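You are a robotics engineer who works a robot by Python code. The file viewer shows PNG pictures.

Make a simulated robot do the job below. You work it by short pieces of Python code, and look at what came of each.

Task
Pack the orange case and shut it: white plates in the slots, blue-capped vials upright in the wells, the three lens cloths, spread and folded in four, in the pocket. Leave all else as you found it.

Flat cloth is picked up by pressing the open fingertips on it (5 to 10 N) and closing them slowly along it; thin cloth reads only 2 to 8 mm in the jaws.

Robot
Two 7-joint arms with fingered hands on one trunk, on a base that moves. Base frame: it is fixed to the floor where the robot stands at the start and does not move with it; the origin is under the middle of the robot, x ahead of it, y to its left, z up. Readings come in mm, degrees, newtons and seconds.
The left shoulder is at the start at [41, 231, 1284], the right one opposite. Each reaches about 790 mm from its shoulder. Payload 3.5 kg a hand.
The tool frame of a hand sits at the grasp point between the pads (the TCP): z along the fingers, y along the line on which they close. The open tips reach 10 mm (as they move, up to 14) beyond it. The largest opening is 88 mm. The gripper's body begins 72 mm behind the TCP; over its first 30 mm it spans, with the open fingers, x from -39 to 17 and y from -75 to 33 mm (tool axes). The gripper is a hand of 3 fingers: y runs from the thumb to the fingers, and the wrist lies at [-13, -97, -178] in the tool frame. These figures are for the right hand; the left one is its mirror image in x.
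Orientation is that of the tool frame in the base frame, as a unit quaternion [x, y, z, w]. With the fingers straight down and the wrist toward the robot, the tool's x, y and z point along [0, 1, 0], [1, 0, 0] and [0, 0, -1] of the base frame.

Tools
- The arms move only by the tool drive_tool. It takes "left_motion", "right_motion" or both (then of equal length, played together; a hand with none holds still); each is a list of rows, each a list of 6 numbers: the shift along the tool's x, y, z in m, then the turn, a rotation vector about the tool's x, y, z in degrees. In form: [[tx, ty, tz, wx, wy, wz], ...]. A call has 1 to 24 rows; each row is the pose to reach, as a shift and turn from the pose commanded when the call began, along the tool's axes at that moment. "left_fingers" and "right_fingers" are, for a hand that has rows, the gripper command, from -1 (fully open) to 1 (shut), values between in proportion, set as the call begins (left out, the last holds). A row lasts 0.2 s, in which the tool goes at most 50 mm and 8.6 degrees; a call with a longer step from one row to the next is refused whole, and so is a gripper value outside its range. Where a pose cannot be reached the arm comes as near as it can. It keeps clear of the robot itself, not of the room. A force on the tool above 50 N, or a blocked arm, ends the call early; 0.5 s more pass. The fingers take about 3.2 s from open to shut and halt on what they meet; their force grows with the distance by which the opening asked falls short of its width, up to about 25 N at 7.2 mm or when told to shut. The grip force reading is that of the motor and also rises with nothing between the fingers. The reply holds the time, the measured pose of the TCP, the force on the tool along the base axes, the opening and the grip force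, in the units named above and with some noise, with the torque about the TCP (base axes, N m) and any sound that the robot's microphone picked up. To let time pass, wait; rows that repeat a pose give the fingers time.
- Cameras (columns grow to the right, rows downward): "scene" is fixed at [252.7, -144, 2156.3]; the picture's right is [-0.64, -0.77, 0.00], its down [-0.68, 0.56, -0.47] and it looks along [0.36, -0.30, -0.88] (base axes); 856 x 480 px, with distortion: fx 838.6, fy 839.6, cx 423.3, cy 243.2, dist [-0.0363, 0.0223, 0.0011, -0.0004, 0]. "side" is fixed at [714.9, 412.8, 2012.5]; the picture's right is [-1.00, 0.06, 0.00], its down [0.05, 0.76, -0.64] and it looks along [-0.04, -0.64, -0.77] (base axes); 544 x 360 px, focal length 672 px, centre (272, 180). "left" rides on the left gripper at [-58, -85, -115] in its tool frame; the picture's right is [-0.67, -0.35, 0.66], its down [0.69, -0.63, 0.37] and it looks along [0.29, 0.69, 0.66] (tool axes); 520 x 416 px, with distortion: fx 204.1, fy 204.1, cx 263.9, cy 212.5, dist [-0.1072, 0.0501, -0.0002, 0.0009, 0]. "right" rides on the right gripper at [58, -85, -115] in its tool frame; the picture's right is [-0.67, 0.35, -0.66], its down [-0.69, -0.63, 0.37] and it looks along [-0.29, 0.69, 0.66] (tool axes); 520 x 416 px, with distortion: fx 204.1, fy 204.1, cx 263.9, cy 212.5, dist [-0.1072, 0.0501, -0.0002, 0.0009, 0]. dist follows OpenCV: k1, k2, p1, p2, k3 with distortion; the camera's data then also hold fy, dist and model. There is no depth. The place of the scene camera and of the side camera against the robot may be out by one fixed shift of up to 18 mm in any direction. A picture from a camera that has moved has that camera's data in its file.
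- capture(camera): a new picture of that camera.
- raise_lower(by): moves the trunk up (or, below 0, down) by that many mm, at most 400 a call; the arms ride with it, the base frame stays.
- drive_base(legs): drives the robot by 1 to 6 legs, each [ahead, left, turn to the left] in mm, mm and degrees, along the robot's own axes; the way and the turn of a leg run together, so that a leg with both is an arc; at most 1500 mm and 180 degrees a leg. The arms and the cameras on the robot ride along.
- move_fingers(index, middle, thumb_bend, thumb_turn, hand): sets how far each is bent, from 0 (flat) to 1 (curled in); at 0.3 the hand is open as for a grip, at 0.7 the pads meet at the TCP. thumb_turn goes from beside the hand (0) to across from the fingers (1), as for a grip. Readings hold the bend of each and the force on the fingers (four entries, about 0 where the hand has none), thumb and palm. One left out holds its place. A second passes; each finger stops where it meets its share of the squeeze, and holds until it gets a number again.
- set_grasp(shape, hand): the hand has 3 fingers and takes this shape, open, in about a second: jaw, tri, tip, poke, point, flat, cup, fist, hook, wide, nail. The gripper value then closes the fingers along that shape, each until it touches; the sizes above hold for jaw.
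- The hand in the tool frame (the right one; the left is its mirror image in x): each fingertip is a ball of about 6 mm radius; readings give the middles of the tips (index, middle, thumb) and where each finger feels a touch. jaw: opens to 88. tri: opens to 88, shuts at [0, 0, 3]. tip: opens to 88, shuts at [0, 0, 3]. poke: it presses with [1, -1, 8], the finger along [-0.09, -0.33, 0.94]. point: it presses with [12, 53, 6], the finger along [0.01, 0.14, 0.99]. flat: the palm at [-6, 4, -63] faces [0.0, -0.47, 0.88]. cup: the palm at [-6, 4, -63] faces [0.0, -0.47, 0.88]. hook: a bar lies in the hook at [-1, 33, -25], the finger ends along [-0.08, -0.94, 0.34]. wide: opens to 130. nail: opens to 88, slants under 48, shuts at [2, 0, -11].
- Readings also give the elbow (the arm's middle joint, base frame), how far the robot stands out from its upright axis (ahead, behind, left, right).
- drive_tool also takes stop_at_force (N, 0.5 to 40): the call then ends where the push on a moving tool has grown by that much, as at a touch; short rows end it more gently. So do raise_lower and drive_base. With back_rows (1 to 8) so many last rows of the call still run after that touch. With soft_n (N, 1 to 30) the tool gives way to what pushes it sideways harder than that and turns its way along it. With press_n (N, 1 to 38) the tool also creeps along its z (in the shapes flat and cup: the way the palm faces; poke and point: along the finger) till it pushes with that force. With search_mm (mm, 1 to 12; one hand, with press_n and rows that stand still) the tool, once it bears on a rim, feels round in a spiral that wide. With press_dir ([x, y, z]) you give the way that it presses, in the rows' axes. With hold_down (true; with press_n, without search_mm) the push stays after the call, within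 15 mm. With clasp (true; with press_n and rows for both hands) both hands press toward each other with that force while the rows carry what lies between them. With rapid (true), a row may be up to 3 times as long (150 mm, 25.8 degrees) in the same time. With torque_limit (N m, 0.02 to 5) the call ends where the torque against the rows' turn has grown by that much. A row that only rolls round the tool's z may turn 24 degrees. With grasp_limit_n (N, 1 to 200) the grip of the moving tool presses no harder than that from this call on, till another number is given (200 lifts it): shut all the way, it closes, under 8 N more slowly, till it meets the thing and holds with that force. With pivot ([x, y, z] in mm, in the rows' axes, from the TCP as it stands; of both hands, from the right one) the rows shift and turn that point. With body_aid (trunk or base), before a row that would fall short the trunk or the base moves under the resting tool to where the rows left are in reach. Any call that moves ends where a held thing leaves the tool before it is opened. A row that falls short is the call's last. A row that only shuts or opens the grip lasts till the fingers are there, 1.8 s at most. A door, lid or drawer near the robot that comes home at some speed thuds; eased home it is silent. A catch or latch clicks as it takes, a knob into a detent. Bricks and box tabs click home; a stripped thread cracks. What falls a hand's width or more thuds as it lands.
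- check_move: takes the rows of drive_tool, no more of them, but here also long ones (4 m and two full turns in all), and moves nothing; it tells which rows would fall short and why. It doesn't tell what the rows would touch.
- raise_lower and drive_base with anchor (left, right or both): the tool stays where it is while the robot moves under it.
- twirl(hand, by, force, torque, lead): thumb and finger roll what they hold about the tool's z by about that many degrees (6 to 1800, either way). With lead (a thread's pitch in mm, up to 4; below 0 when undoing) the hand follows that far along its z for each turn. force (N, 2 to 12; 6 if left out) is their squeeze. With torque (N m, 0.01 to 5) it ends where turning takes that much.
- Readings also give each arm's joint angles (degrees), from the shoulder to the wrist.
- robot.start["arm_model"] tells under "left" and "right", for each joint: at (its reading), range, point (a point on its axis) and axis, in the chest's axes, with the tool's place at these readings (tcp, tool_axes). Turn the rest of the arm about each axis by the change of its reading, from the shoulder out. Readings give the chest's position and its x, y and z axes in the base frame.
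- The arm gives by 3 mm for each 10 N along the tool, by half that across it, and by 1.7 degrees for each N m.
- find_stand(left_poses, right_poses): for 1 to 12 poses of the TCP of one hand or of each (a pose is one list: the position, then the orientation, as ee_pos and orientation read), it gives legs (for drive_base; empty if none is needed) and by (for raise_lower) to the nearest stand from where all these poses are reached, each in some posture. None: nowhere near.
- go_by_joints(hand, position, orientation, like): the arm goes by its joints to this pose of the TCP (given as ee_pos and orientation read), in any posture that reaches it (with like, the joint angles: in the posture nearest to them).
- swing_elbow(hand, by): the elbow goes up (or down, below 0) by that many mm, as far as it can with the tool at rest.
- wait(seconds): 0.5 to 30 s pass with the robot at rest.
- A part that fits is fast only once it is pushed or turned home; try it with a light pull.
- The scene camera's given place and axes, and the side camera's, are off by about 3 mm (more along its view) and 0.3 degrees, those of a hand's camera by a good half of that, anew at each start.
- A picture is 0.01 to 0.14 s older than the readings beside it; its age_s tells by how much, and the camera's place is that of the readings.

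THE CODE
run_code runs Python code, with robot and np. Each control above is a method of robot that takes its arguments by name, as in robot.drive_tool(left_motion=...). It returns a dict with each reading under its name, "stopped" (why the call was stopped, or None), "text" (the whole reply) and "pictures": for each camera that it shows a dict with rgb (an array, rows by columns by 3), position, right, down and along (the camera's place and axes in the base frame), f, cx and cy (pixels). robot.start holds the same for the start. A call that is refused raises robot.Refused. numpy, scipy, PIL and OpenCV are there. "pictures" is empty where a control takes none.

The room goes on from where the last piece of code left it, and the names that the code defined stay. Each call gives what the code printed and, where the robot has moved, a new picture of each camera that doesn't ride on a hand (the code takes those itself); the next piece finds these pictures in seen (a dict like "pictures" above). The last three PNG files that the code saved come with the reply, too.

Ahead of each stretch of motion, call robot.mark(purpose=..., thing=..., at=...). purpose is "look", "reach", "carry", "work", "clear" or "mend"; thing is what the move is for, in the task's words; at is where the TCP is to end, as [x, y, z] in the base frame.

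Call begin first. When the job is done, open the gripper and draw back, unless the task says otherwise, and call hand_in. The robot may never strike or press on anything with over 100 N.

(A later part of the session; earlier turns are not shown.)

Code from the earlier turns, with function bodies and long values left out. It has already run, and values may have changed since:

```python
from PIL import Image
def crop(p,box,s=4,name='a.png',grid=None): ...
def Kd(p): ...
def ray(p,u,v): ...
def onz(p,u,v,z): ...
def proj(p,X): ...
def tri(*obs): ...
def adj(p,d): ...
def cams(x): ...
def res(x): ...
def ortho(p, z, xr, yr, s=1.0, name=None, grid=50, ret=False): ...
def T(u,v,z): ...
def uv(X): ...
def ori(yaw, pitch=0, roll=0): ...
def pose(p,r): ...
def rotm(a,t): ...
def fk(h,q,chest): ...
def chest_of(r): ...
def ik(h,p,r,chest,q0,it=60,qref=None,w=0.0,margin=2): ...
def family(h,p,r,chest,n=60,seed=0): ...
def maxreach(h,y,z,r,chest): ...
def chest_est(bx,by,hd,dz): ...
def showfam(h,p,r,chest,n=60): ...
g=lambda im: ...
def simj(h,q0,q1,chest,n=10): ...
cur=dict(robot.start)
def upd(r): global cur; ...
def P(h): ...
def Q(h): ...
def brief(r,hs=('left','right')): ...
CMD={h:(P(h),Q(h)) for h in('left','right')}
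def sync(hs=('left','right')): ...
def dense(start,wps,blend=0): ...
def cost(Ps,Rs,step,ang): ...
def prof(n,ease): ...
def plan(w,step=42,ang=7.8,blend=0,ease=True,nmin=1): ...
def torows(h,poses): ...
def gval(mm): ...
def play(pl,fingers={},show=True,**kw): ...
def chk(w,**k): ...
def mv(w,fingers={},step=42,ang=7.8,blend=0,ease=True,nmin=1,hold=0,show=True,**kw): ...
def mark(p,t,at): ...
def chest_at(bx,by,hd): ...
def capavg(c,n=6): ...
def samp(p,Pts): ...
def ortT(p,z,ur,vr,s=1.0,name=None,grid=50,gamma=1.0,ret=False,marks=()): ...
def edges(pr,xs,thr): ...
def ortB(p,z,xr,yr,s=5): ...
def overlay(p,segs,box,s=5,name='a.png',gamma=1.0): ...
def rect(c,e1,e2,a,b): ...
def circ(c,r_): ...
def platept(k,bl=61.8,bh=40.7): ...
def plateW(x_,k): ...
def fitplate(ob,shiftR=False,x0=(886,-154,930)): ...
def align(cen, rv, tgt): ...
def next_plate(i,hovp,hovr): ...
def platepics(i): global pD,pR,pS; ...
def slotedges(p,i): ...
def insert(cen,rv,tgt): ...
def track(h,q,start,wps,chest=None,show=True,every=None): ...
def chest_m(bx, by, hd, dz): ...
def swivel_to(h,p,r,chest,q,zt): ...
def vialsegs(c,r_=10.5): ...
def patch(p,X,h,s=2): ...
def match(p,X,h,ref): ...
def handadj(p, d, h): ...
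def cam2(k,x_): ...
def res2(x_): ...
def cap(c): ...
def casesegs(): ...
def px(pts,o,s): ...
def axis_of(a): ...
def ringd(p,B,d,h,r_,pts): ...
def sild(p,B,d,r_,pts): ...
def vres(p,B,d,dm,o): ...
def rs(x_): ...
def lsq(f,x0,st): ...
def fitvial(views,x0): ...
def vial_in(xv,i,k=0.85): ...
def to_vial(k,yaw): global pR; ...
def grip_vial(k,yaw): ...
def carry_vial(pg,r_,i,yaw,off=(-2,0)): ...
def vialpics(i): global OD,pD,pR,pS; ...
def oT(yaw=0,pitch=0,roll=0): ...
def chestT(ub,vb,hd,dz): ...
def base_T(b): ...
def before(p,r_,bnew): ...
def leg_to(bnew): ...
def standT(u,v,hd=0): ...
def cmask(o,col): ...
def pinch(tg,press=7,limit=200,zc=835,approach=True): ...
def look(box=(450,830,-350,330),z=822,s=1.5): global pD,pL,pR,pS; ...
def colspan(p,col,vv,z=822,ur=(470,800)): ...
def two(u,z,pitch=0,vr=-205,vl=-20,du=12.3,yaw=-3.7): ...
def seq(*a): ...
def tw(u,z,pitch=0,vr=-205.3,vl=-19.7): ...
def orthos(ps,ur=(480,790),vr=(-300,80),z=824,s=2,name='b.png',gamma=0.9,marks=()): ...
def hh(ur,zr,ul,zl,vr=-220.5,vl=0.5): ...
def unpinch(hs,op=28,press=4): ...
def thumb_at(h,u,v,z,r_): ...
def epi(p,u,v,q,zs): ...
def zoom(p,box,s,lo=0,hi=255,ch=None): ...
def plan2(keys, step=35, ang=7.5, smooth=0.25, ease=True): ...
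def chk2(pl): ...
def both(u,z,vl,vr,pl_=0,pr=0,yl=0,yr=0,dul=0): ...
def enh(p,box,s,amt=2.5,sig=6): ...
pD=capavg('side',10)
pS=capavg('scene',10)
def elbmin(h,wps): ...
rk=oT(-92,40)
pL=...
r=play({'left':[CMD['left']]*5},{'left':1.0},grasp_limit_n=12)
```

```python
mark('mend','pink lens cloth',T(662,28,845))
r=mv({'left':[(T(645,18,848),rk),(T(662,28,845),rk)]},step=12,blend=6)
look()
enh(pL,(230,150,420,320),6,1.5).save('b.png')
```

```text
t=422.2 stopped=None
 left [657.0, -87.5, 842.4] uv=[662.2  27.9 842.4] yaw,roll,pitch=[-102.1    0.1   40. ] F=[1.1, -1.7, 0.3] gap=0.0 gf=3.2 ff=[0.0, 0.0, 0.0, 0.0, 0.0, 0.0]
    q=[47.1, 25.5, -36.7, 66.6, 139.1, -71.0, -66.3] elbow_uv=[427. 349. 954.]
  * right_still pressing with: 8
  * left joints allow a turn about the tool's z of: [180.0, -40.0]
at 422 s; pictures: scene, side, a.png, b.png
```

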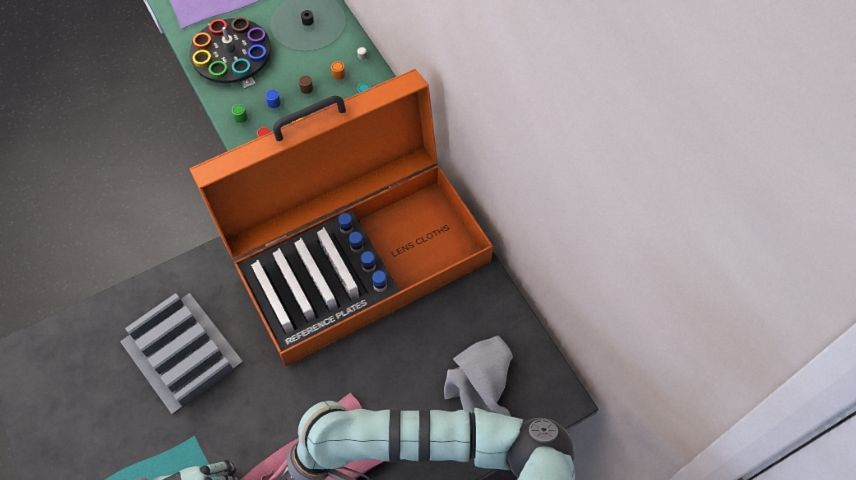

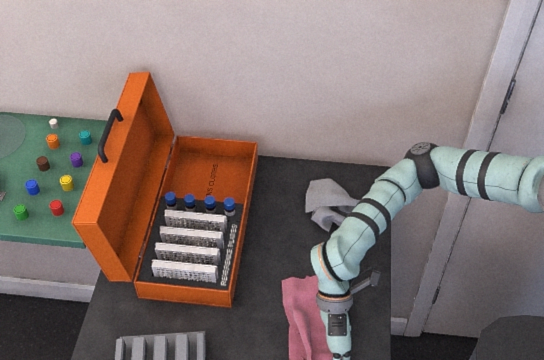

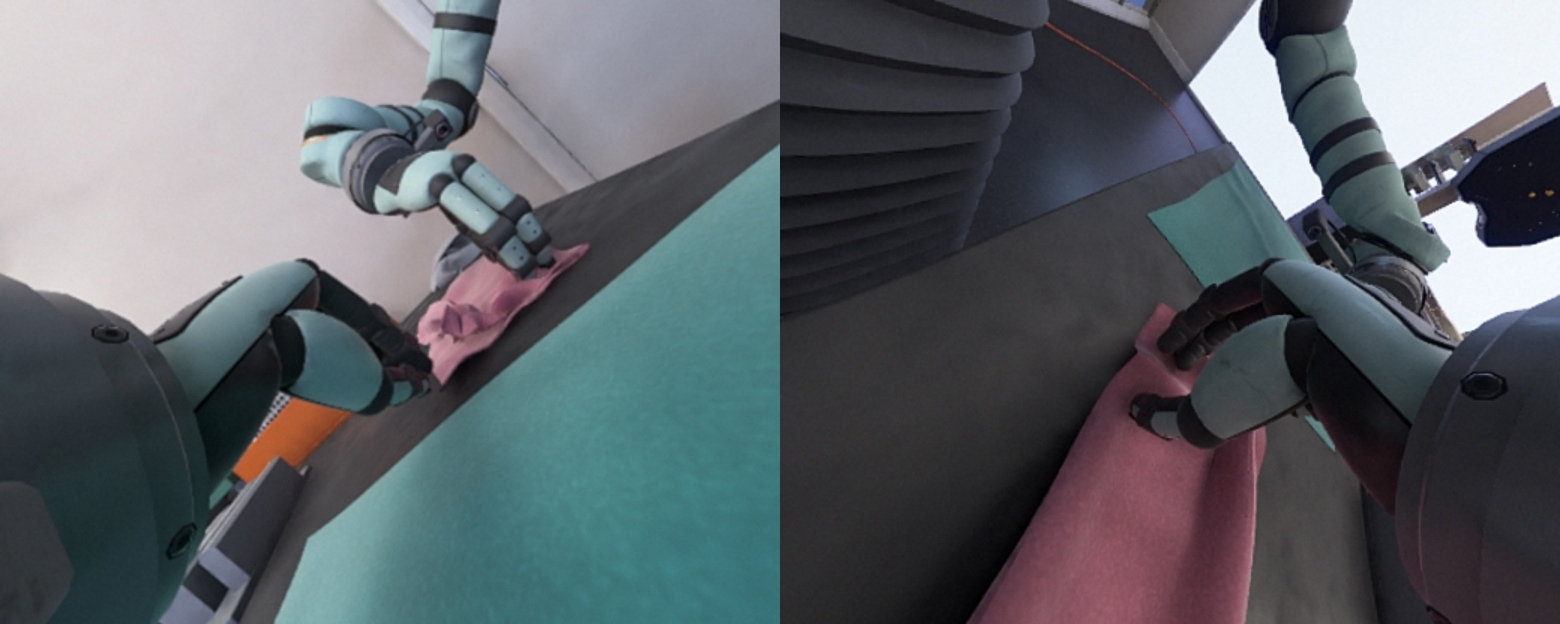

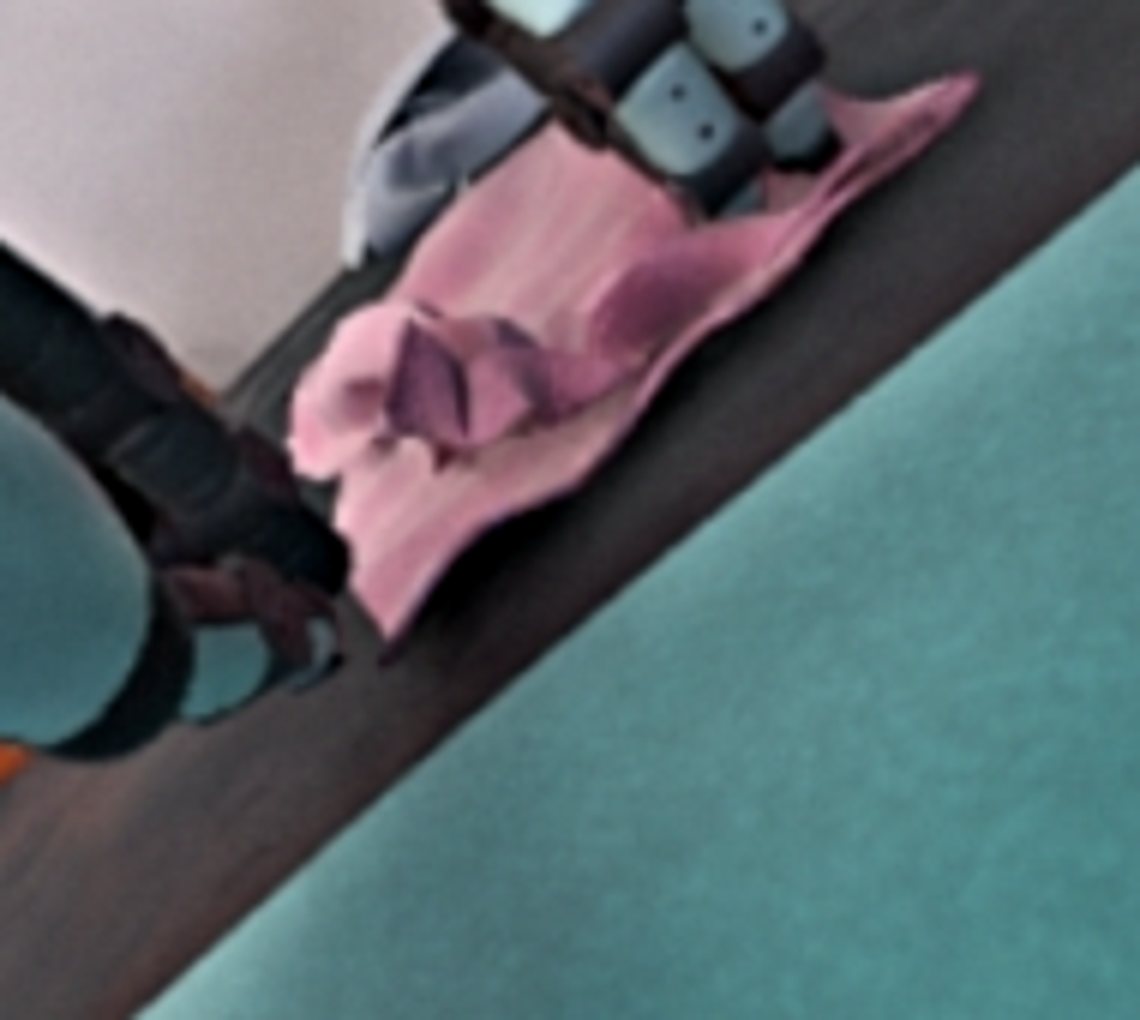

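```python
pL1=capavg('left',12)
import cv2
def sup(p,box,s,lo=20,hi=230,name=None,grid=10):
    x0,y0,x1,y1=box;a=p['f32'][y0:y1,x0:x1]
    a=cv2.resize(a,None,fx=s,fy=s,interpolation=cv2.INTER_LANCZOS4)
    b=cv2.GaussianBlur(a,(0,0),s*1.5);a=a+1.0*(a-b)
    a=np.clip((a-lo)/(hi-lo),0,1)
    im=Image.fromarray((255*a).astype('u1'))
    if grid:
        from PIL import ImageDraw
        d=ImageDraw.Draw(im)
        for x in range((x0//grid+1)*grid,x1,grid):
            X=(x-x0+0.5)*s;d.line([(X,0),(X,8)],fill=(255,255,0)); d.text((X+2,8),str(x),fill=(255,255,0))
            for y in range((y0//grid+1)*grid,y1,grid):
                Y=(y-y0+0.5)*s;d.line([(X-2,Y),(X+2,Y)],fill=(0,255,0)); d.line([(X,Y-2),(X,Y+2)],fill=(0,255,0))
        for y in range((y0//grid+1)*grid,y1,grid):
            Y=(y-y0+0.5)*s;d.line([(0,Y),(8,Y)],fill=(255,255,0)); d.text((10,Y-5),str(y),fill=(255,255,0))
    if name: im.save(name)
    return im
sup(pL1,(265,180,355,268),12,name='a.png')
pS1=capavg('scene',8);sup(pS1,(215,420,315,480),12,name='b.png')
print(uv(pL1['position']))
```

```text
[609.2 169.5 875.2]
at 422 s; pictures: a.png, b.png
```

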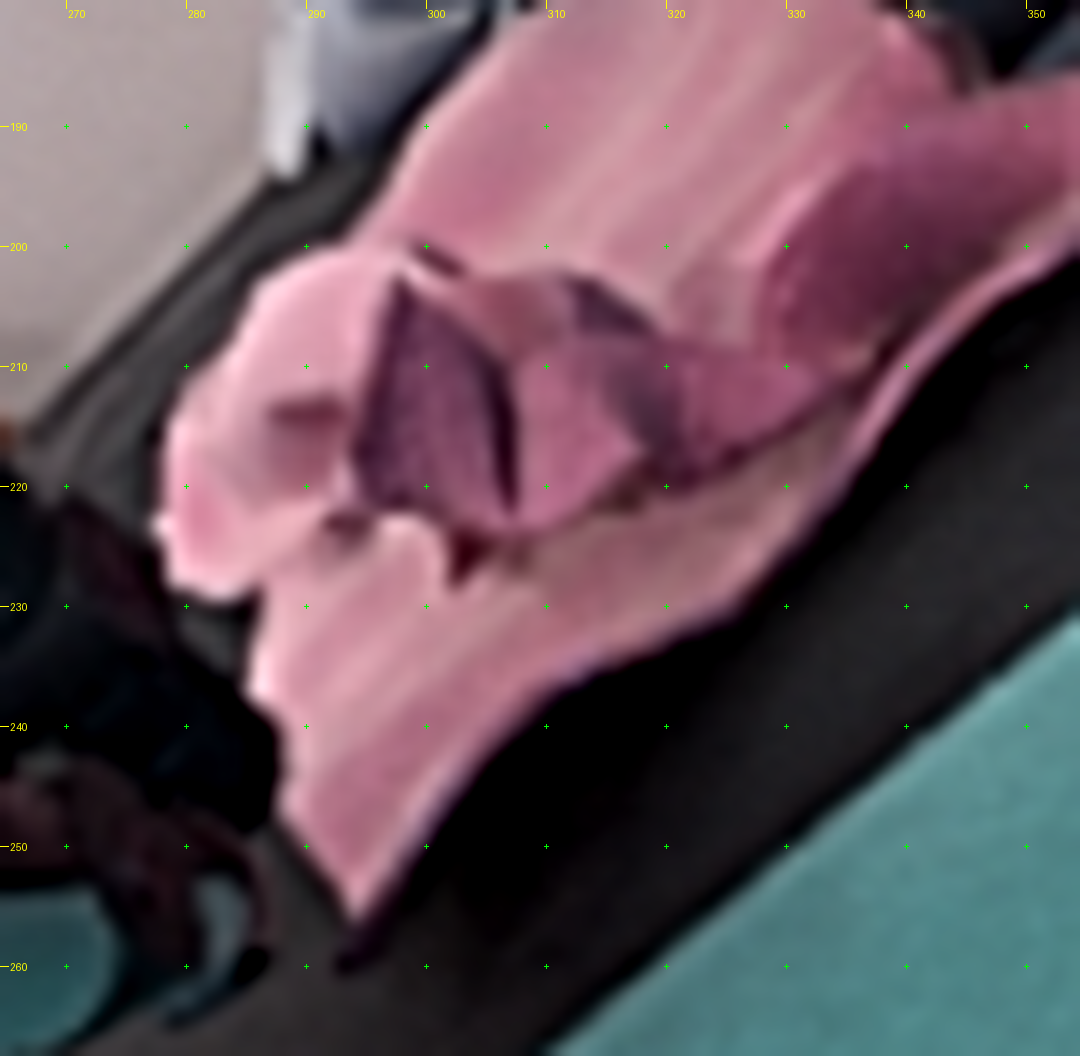

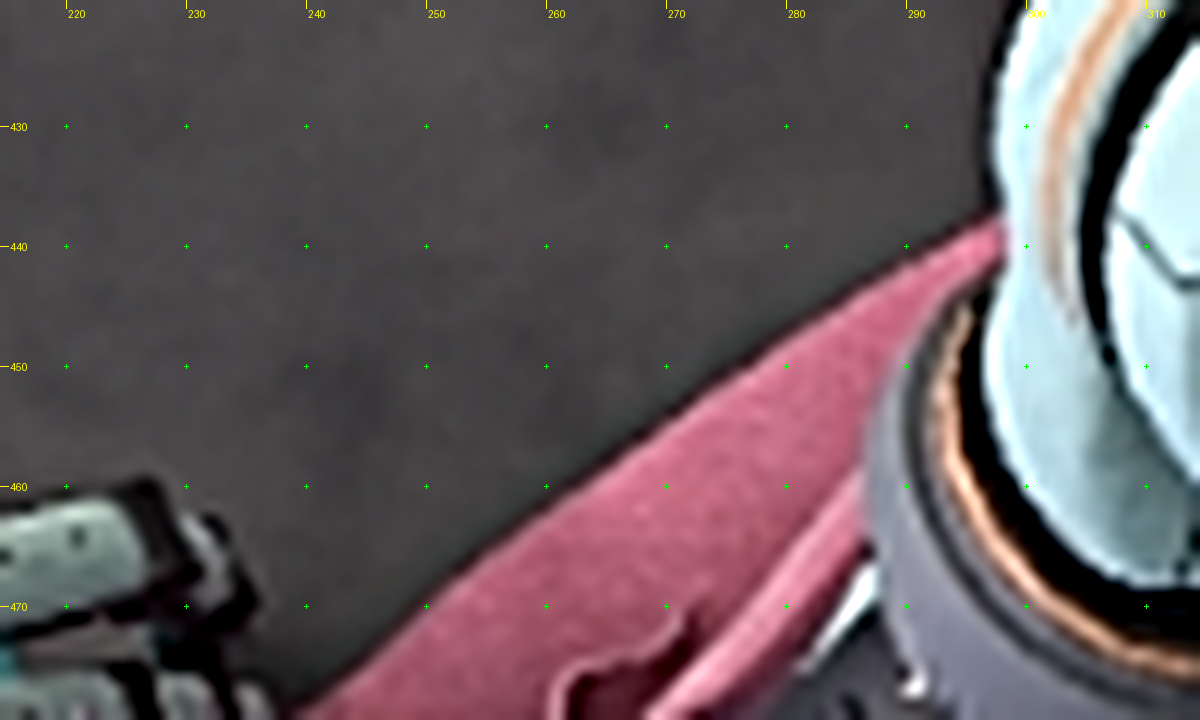

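```python
def onv(p,x,y,v):
    o,r=ray(p,x,y);o2=uv(o);r2=uv(o+r*100)-o2
    return (o2+r2*(v-o2[1])/r2[1]).round(1)
for n,(x,y) in dict(flaptop=(298,202),flapLL=(294,219),flapLR=(308,223),lobeR=(318,217),e8=(321,220),e7=(338,208),tip=(302,228),botcorner=(294,256),botcorner2=(293,260),b=(312,235),b2=(326,230),dark=(312,203)).items():
    print(n,[onv(pL1,x,y,v).tolist() for v in (20,5,-10,-25)])
```

```text
flaptop [[623.8, 20.0, 853.7], [625.2, 5.0, 851.5], [626.7, -10.0, 849.3], [628.1, -25.0, 847.2]]
flapLL [[635.0, 20.0, 846.7], [637.6, 5.0, 843.8], [640.1, -10.0, 840.9], [642.7, -25.0, 838.1]]
flapLR [[629.9, 20.0, 837.1], [632.0, 5.0, 833.3], [634.0, -10.0, 829.4], [636.1, -25.0, 825.6]]
lobeR [[621.5, 20.0, 835.1], [622.7, 5.0, 831.1], [623.9, -10.0, 827.1], [625.2, -25.0, 823.1]]
e8 [[621.5, 20.0, 832.0], [622.8, 5.0, 827.6], [624.0, -10.0, 823.3], [625.2, -25.0, 819.0]]
e7 [[606.7, 20.0, 829.7], [606.4, 5.0, 825.2], [606.2, -10.0, 820.6], [605.9, -25.0, 816.1]]
tip [[635.8, 20.0, 837.5], [638.5, 5.0, 833.7], [641.1, -10.0, 829.9], [643.8, -25.0, 826.2]]
botcorner [[656.2, 20.0, 825.6], [660.9, 5.0, 820.6], [665.6, -10.0, 815.6], [670.3, -25.0, 810.7]]
botcorner2 [[659.3, 20.0, 823.7], [664.3, 5.0, 818.5], [669.3, -10.0, 813.3], [674.3, -25.0, 808.1]]
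b [[634.3, 20.0, 828.2], [636.8, 5.0, 823.5], [639.3, -10.0, 818.8], [641.8, -25.0, 814.1]]
b2 [[624.3, 20.0, 823.8], [625.8, 5.0, 818.6], [627.3, -10.0, 813.5], [628.8, -25.0, 808.3]]
dark [[617.1, 20.0, 845.9], [617.9, 5.0, 843.0], [618.7, -10.0, 840.0], [619.5, -25.0, 837.1]]
at 422 s; pictures: none, as the robot has not moved
```

```python
rk2=oT(-92,22)
mark('mend','pink lens cloth',T(672,22,868))
w={'left':[(T(672,22,868),rk2)]}
print(chk(w))
r=mv(w,{'left':gval(30)})
pL2=capavg('left',12)
c=proj(pL2,T(630,5,840));print(c,uv(pL2['position']))
x,y=int(c[0]),int(c[1])
sup(pL2,(x-45,y-45,x+45,y+43),12,name='a.png')
Image.fromarray(pL2['rgb']).resize((1040,832),Image.BICUBIC).save('b.png')
```

```text
every row is in reach
t=423.9 stopped=None
 left [666.0, -95.7, 864.9] uv=[672.5  21.4 864.9] yaw,roll,pitch=[-102.    -0.2   22.1] F=[1.7, 0.3, -2.0] gap=28.4 gf=0.0 ff=[0.0, 0.0, 0.1, 0.0, 0.0, 0.1]
    q=[58.2, 30.7, -47.5, 73.6, 124.8, -66.1, -46.0] elbow_uv=[ 464.  357. 1005.]
  * right_still pressing with: 8
  * left joints allow a turn about the tool's z of: [70.0, -30.0]
[327.  220.5] [619.  145.6 939.6]
at 424 s; pictures: scene, side, a.png, b.png
```

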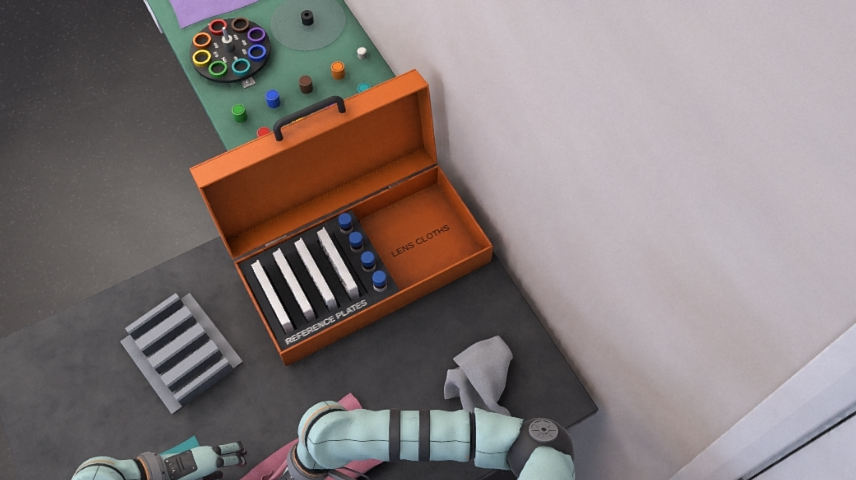

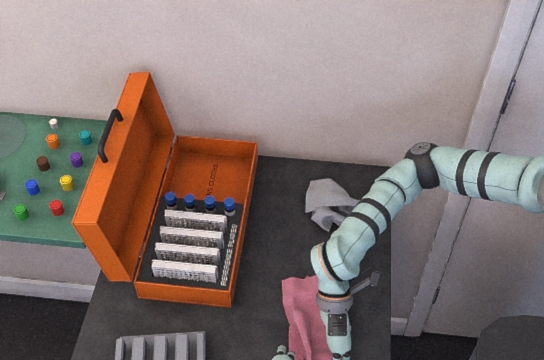

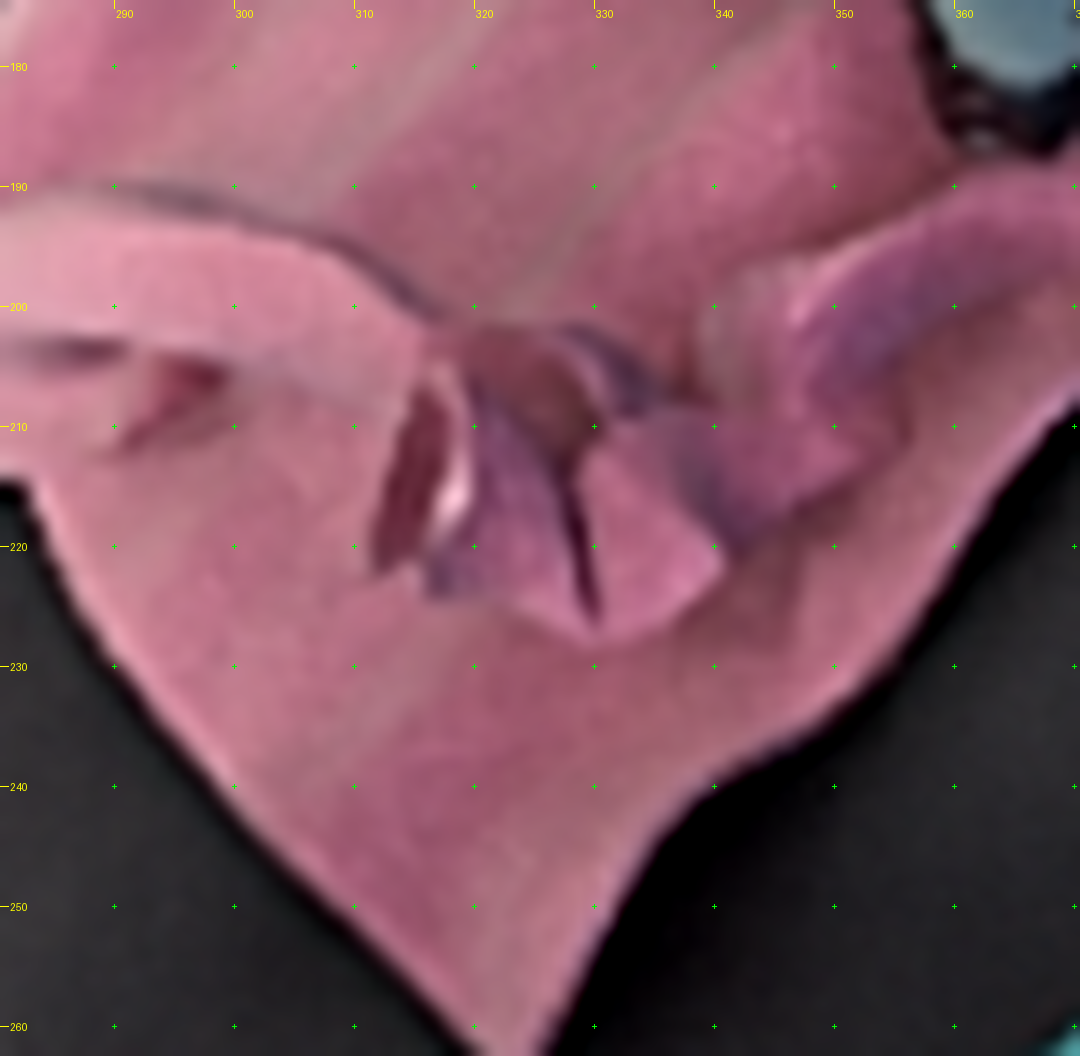

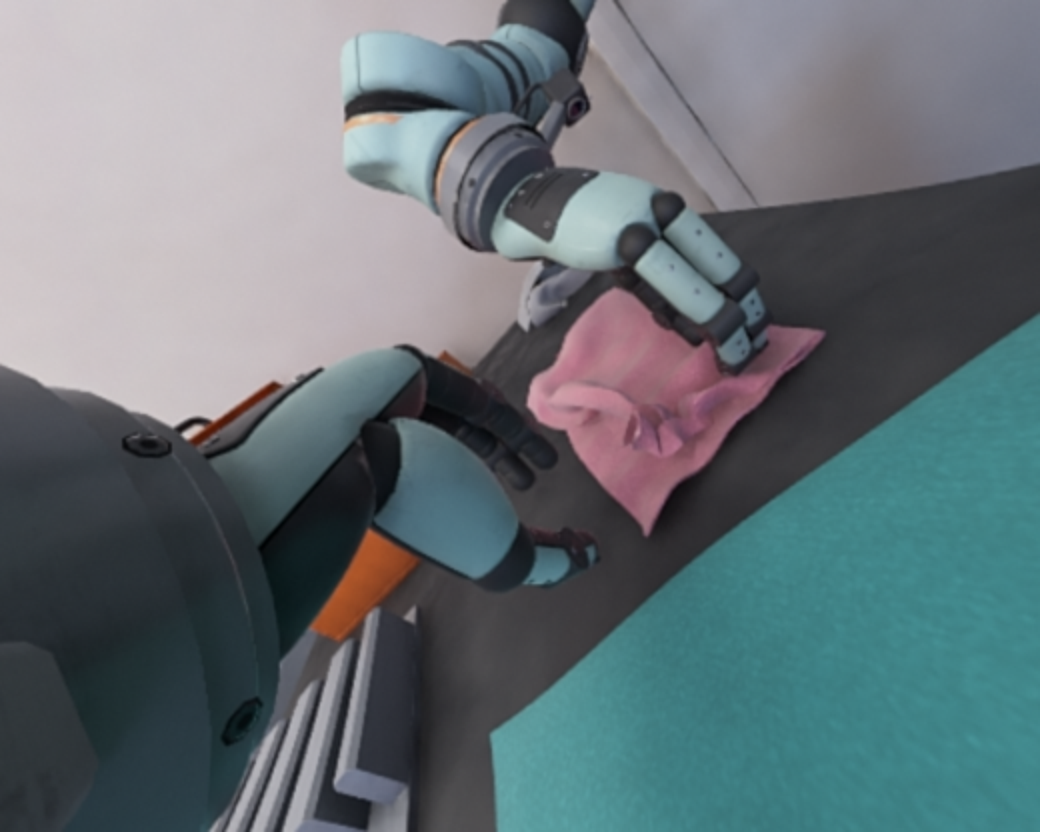

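```python
for n,a,b in [('flaptop',(298,202),(317,205)),('flaptop2',(298,203),(319,216)),('LL',(294,219),(316,224)),('LR',(308,223),(330,227)),('lobeR',(318,217),(341,221)),('e8',(321,220),(342,220)),('dark',(312,203),(328,202)),('tip',(302,228),(311,222)),('hem',(291,226),(290,212)),('bc',(294,257),(324,267)),('e7',(338,208),(357,211))]:
    X,e=tri((pL1,*a),(pL2,*b));print(n,uv(X),e)
sup(pL2,(255,150,420,275),7,name='a.png')
```

```text
flaptop [626.7  -7.5 849.7] [0.3, 0.3]
flaptop2 [628.3   9.3 851.4] [2.9, 2.9]
LL [638.1   2.7 843.4] [0.2, 0.2]
LR [632.1   5.1 833.3] [0.2, 0.2]
lobeR [622.5   7.3 831.8] [0.0, 0.0]
e8 [622.2   0.7 826.5] [0.9, 0.9]
dark [619.  -16.1 838.8] [0.1, 0.1]
tip [645.5 -35.8 823.5] [0.1, 0.1]
hem [662.2 -88.8 822.2] [1.0, 1.0]
bc [654.6  29.4 828. ] [0.8, 0.8]
e7 [606.9   2.3 824.3] [0.6, 0.6]
at 424 s; pictures: a.png
```

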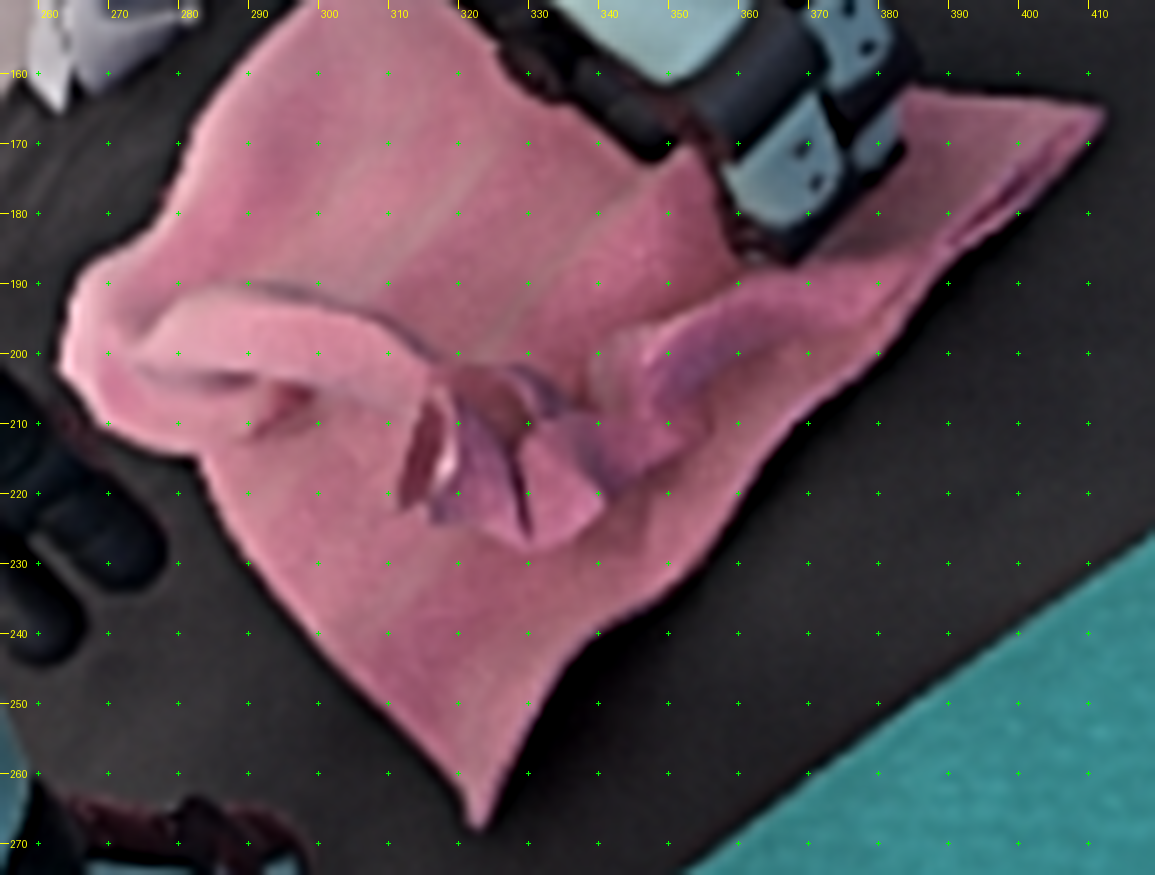

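```python
rk3=oT(-92,35)
print(cur['left_fingertips'])
a1=thumb_at('left',634,16,850,rk3);a2=thumb_at('left',627,4,840,rk3);a3=thumb_at('left',627,1,826,rk3)
print([uv(a[0]) for a in (a1,a2,a3)])
w={'left':[a1,a2,a3]};print(chk(w,blend=5))
mark('mend','pink lens cloth',a3[0])
r=mv(w,step=16,blend=5)
look()
p=capavg('left',6);c=proj(p,T(630,5,835));x,y=int(c[0]),int(c[1])
sup(p,(x-60,y-60,x+70,y+50),9,name='b.png')
```

```text
[[-4.4, 21.5, 3.6], [8.6, 21.5, 3.1], [-0.2, -21.7, 3.0]]
[array([633.6,  -0.1, 870.9]), array([626.6, -12.1, 860.9]), array([626.6, -15.1, 846.9])]
every row is in reach
t=425.6 stopped=None
 left [614.2, -124.9, 844.8] uv=[626.6 -16.3 844.8] yaw,roll,pitch=[-102.    -0.2   35. ] F=[2.6, 0.0, 1.4] gap=28.8 gf=0.0 ff=[0.0, 0.0, 0.0, 0.1, 0.1, 0.1]
    q=[47.0, 26.1, -43.7, 78.7, 126.3, -58.8, -57.2] elbow_uv=[426. 351. 953.]
  * right_still pressing with: 8
  * left joints allow a turn about the tool's z of: [190.0, -30.0]
at 426 s; pictures: scene, side, a.png, b.png
```

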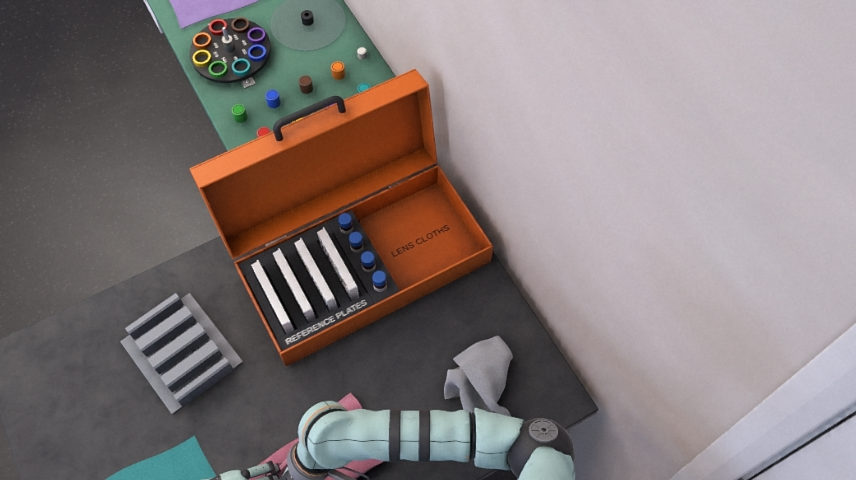

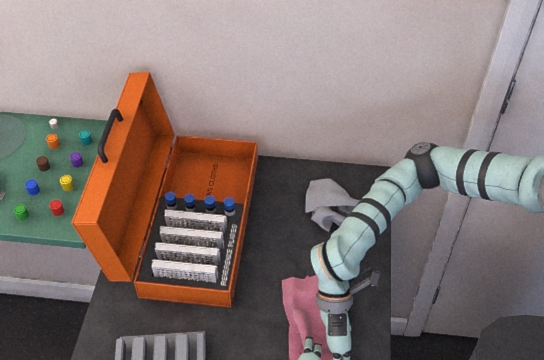

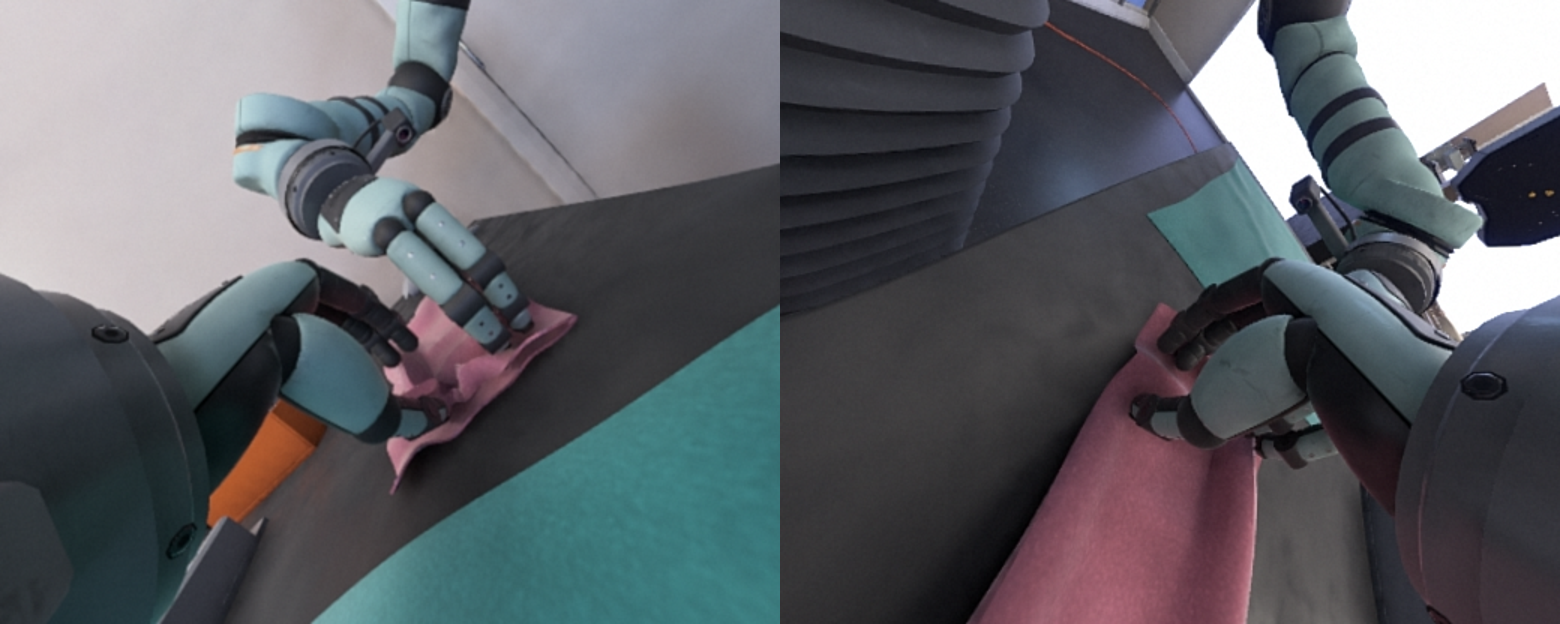

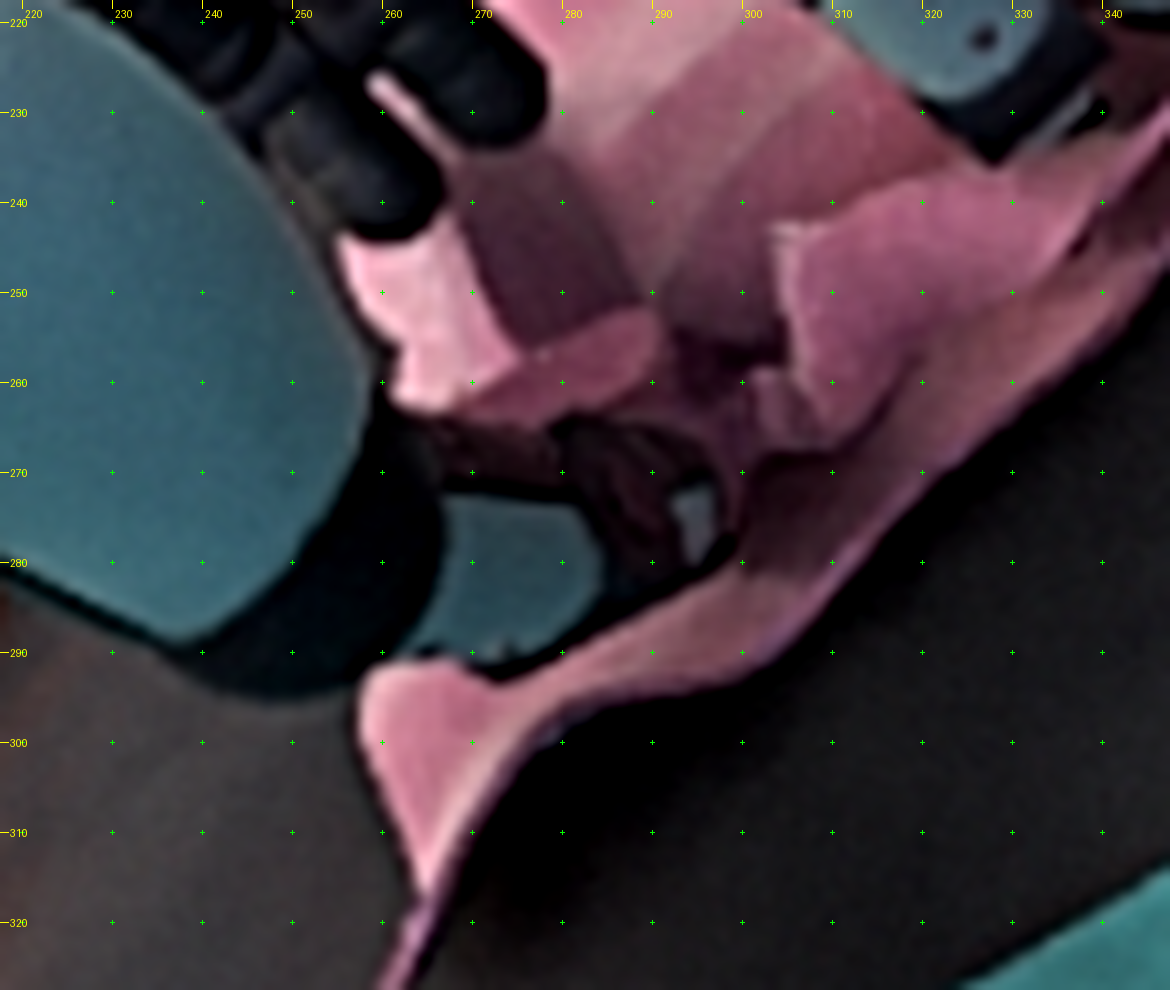

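```python
b1=thumb_at('left',636,11,824.5,rk3);b2=thumb_at('left',655,20,824.5,rk3)
mark('mend','pink lens cloth',b2[0])
r=mv({'left':[b1,b2]},step=7,blend=4)
look()
p=capavg('left',6);c=proj(p,T(640,10,835));x,y=int(c[0]),int(c[1])
sup(p,(x-60,y-70,x+80,y+50),9,name='b.png')
```

```text
t=427.5 stopped=None
 left [645.4, -110.2, 843.3] uv=[654.7   3.5 843.3] yaw,roll,pitch=[-101.9   -0.1   34.9] F=[1.0, 1.1, 1.1] gap=28.0 gf=0.1 ff=[0.1, 0.0, 0.0, 0.0, 0.0, 0.0]
    q=[49.2, 25.5, -41.1, 70.9, 131.4, -64.9, -60.4] elbow_uv=[435. 346. 960.]
  * right_still pressing with: 8
  * left joints allow a turn about the tool's z of: [180.0, -30.0]
at 428 s; pictures: scene, side, a.png, b.png
```

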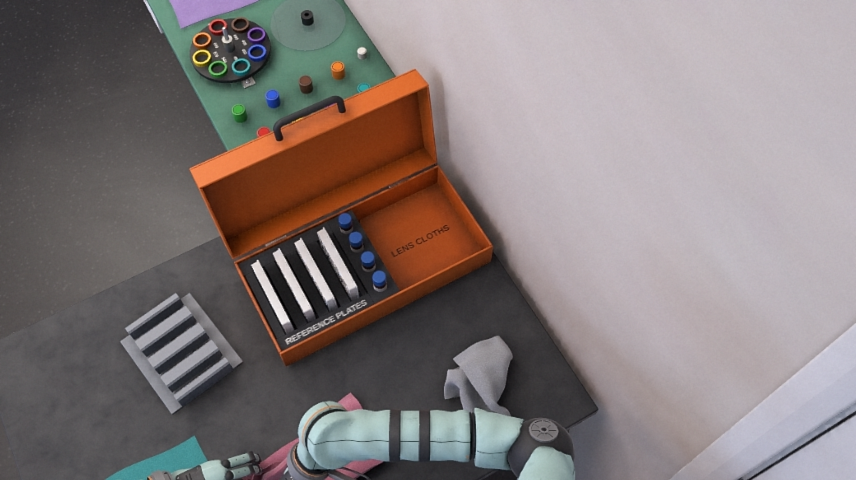

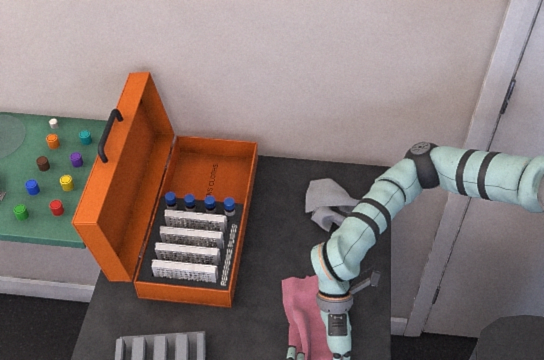

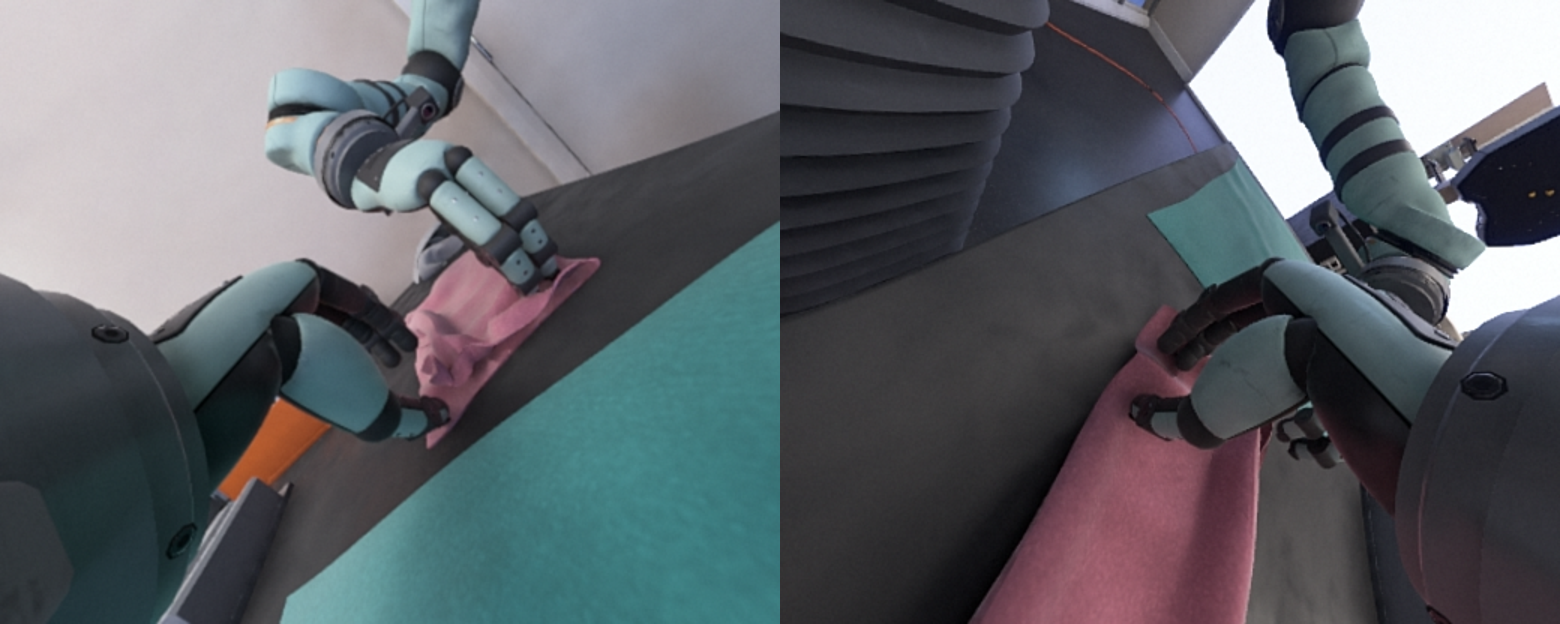

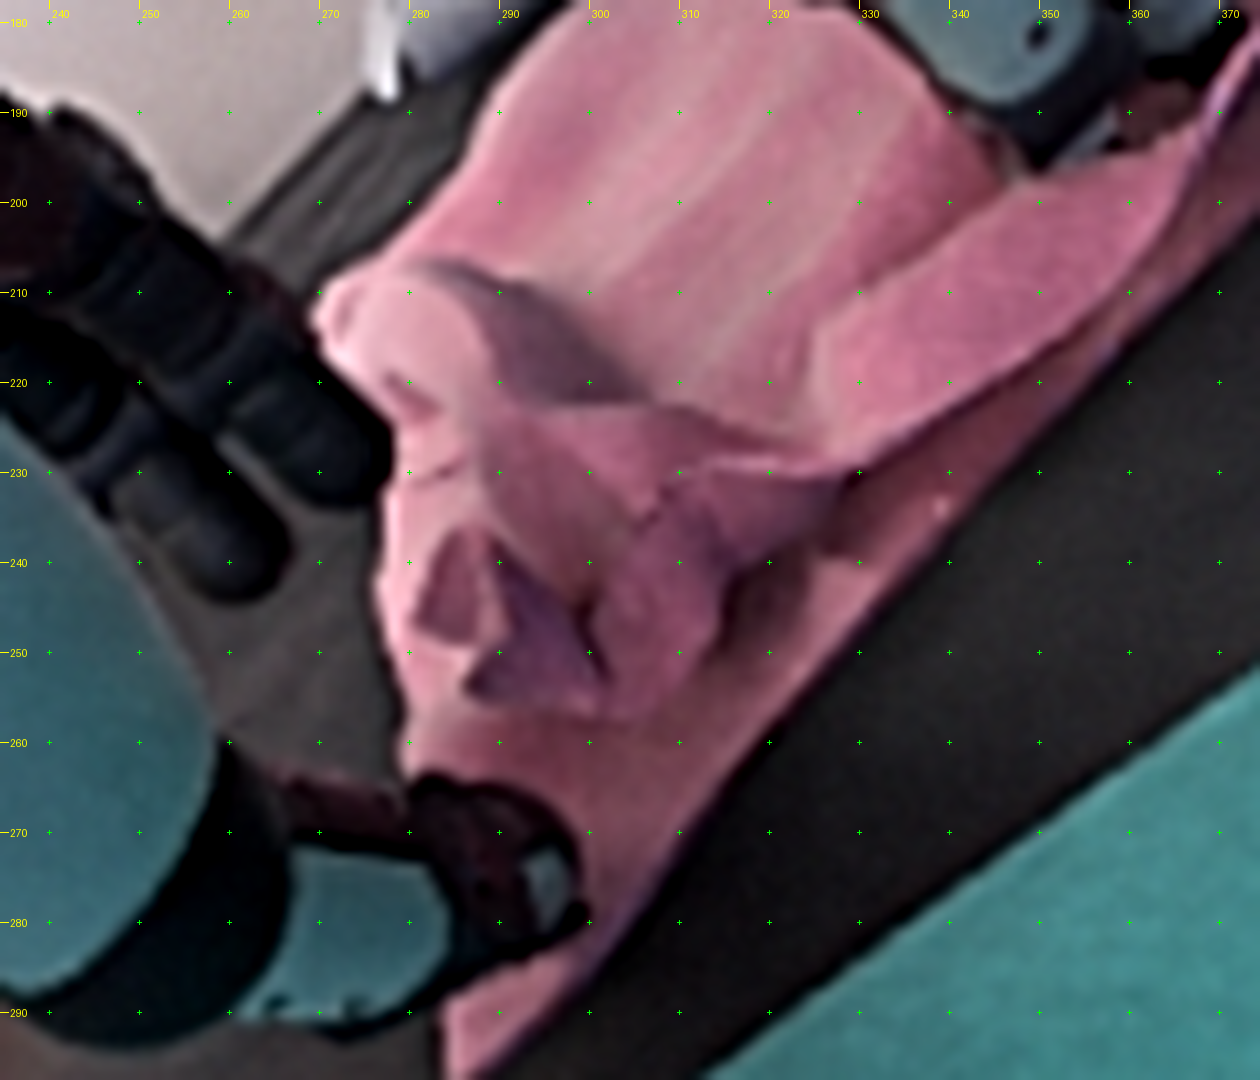

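```python
pL1=capavg('left',10)
rk2=oT(-100,20)
mark('mend','pink lens cloth',T(676,16,866))
w={'left':[(T(658,5,853),oT(-94,32)),(T(676,16,866),rk2)]}
r=mv(w,step=20,blend=5)
pL2=capavg('left',12)
c=proj(pL2,T(642,5,838));x,y=int(c[0]),int(c[1])
sup(pL2,(x-45,y-45,x+45,y+43),12,name='a.png')
c=proj(pL1,T(642,5,838));x,y=int(c[0]),int(c[1])
sup(pL1,(x-45,y-45,x+45,y+43),12,name='b.png')
sup(pL2,(235,130,420,275),6,name='c.png')
```

```text
t=428.8 stopped=None
 left [668.5, -102.3, 862.9] uv=[676.1  15.3 862.9] yaw,roll,pitch=[-110.1   -0.3   20.1] F=[4.0, -1.9, 0.1] gap=30.8 gf=0.1 ff=[0.1, 0.0, 0.0, 0.0, 0.0, 0.0]
    q=[62.7, 26.4, -48.1, 64.0, 131.2, -76.8, -50.8] elbow_uv=[ 479.  329. 1016.]
  * right_still pressing with: 8
  * left joints allow a turn about the tool's z of: [40.0, -40.0]
at 429 s; pictures: scene, side, a.png, b.png, c.png
```

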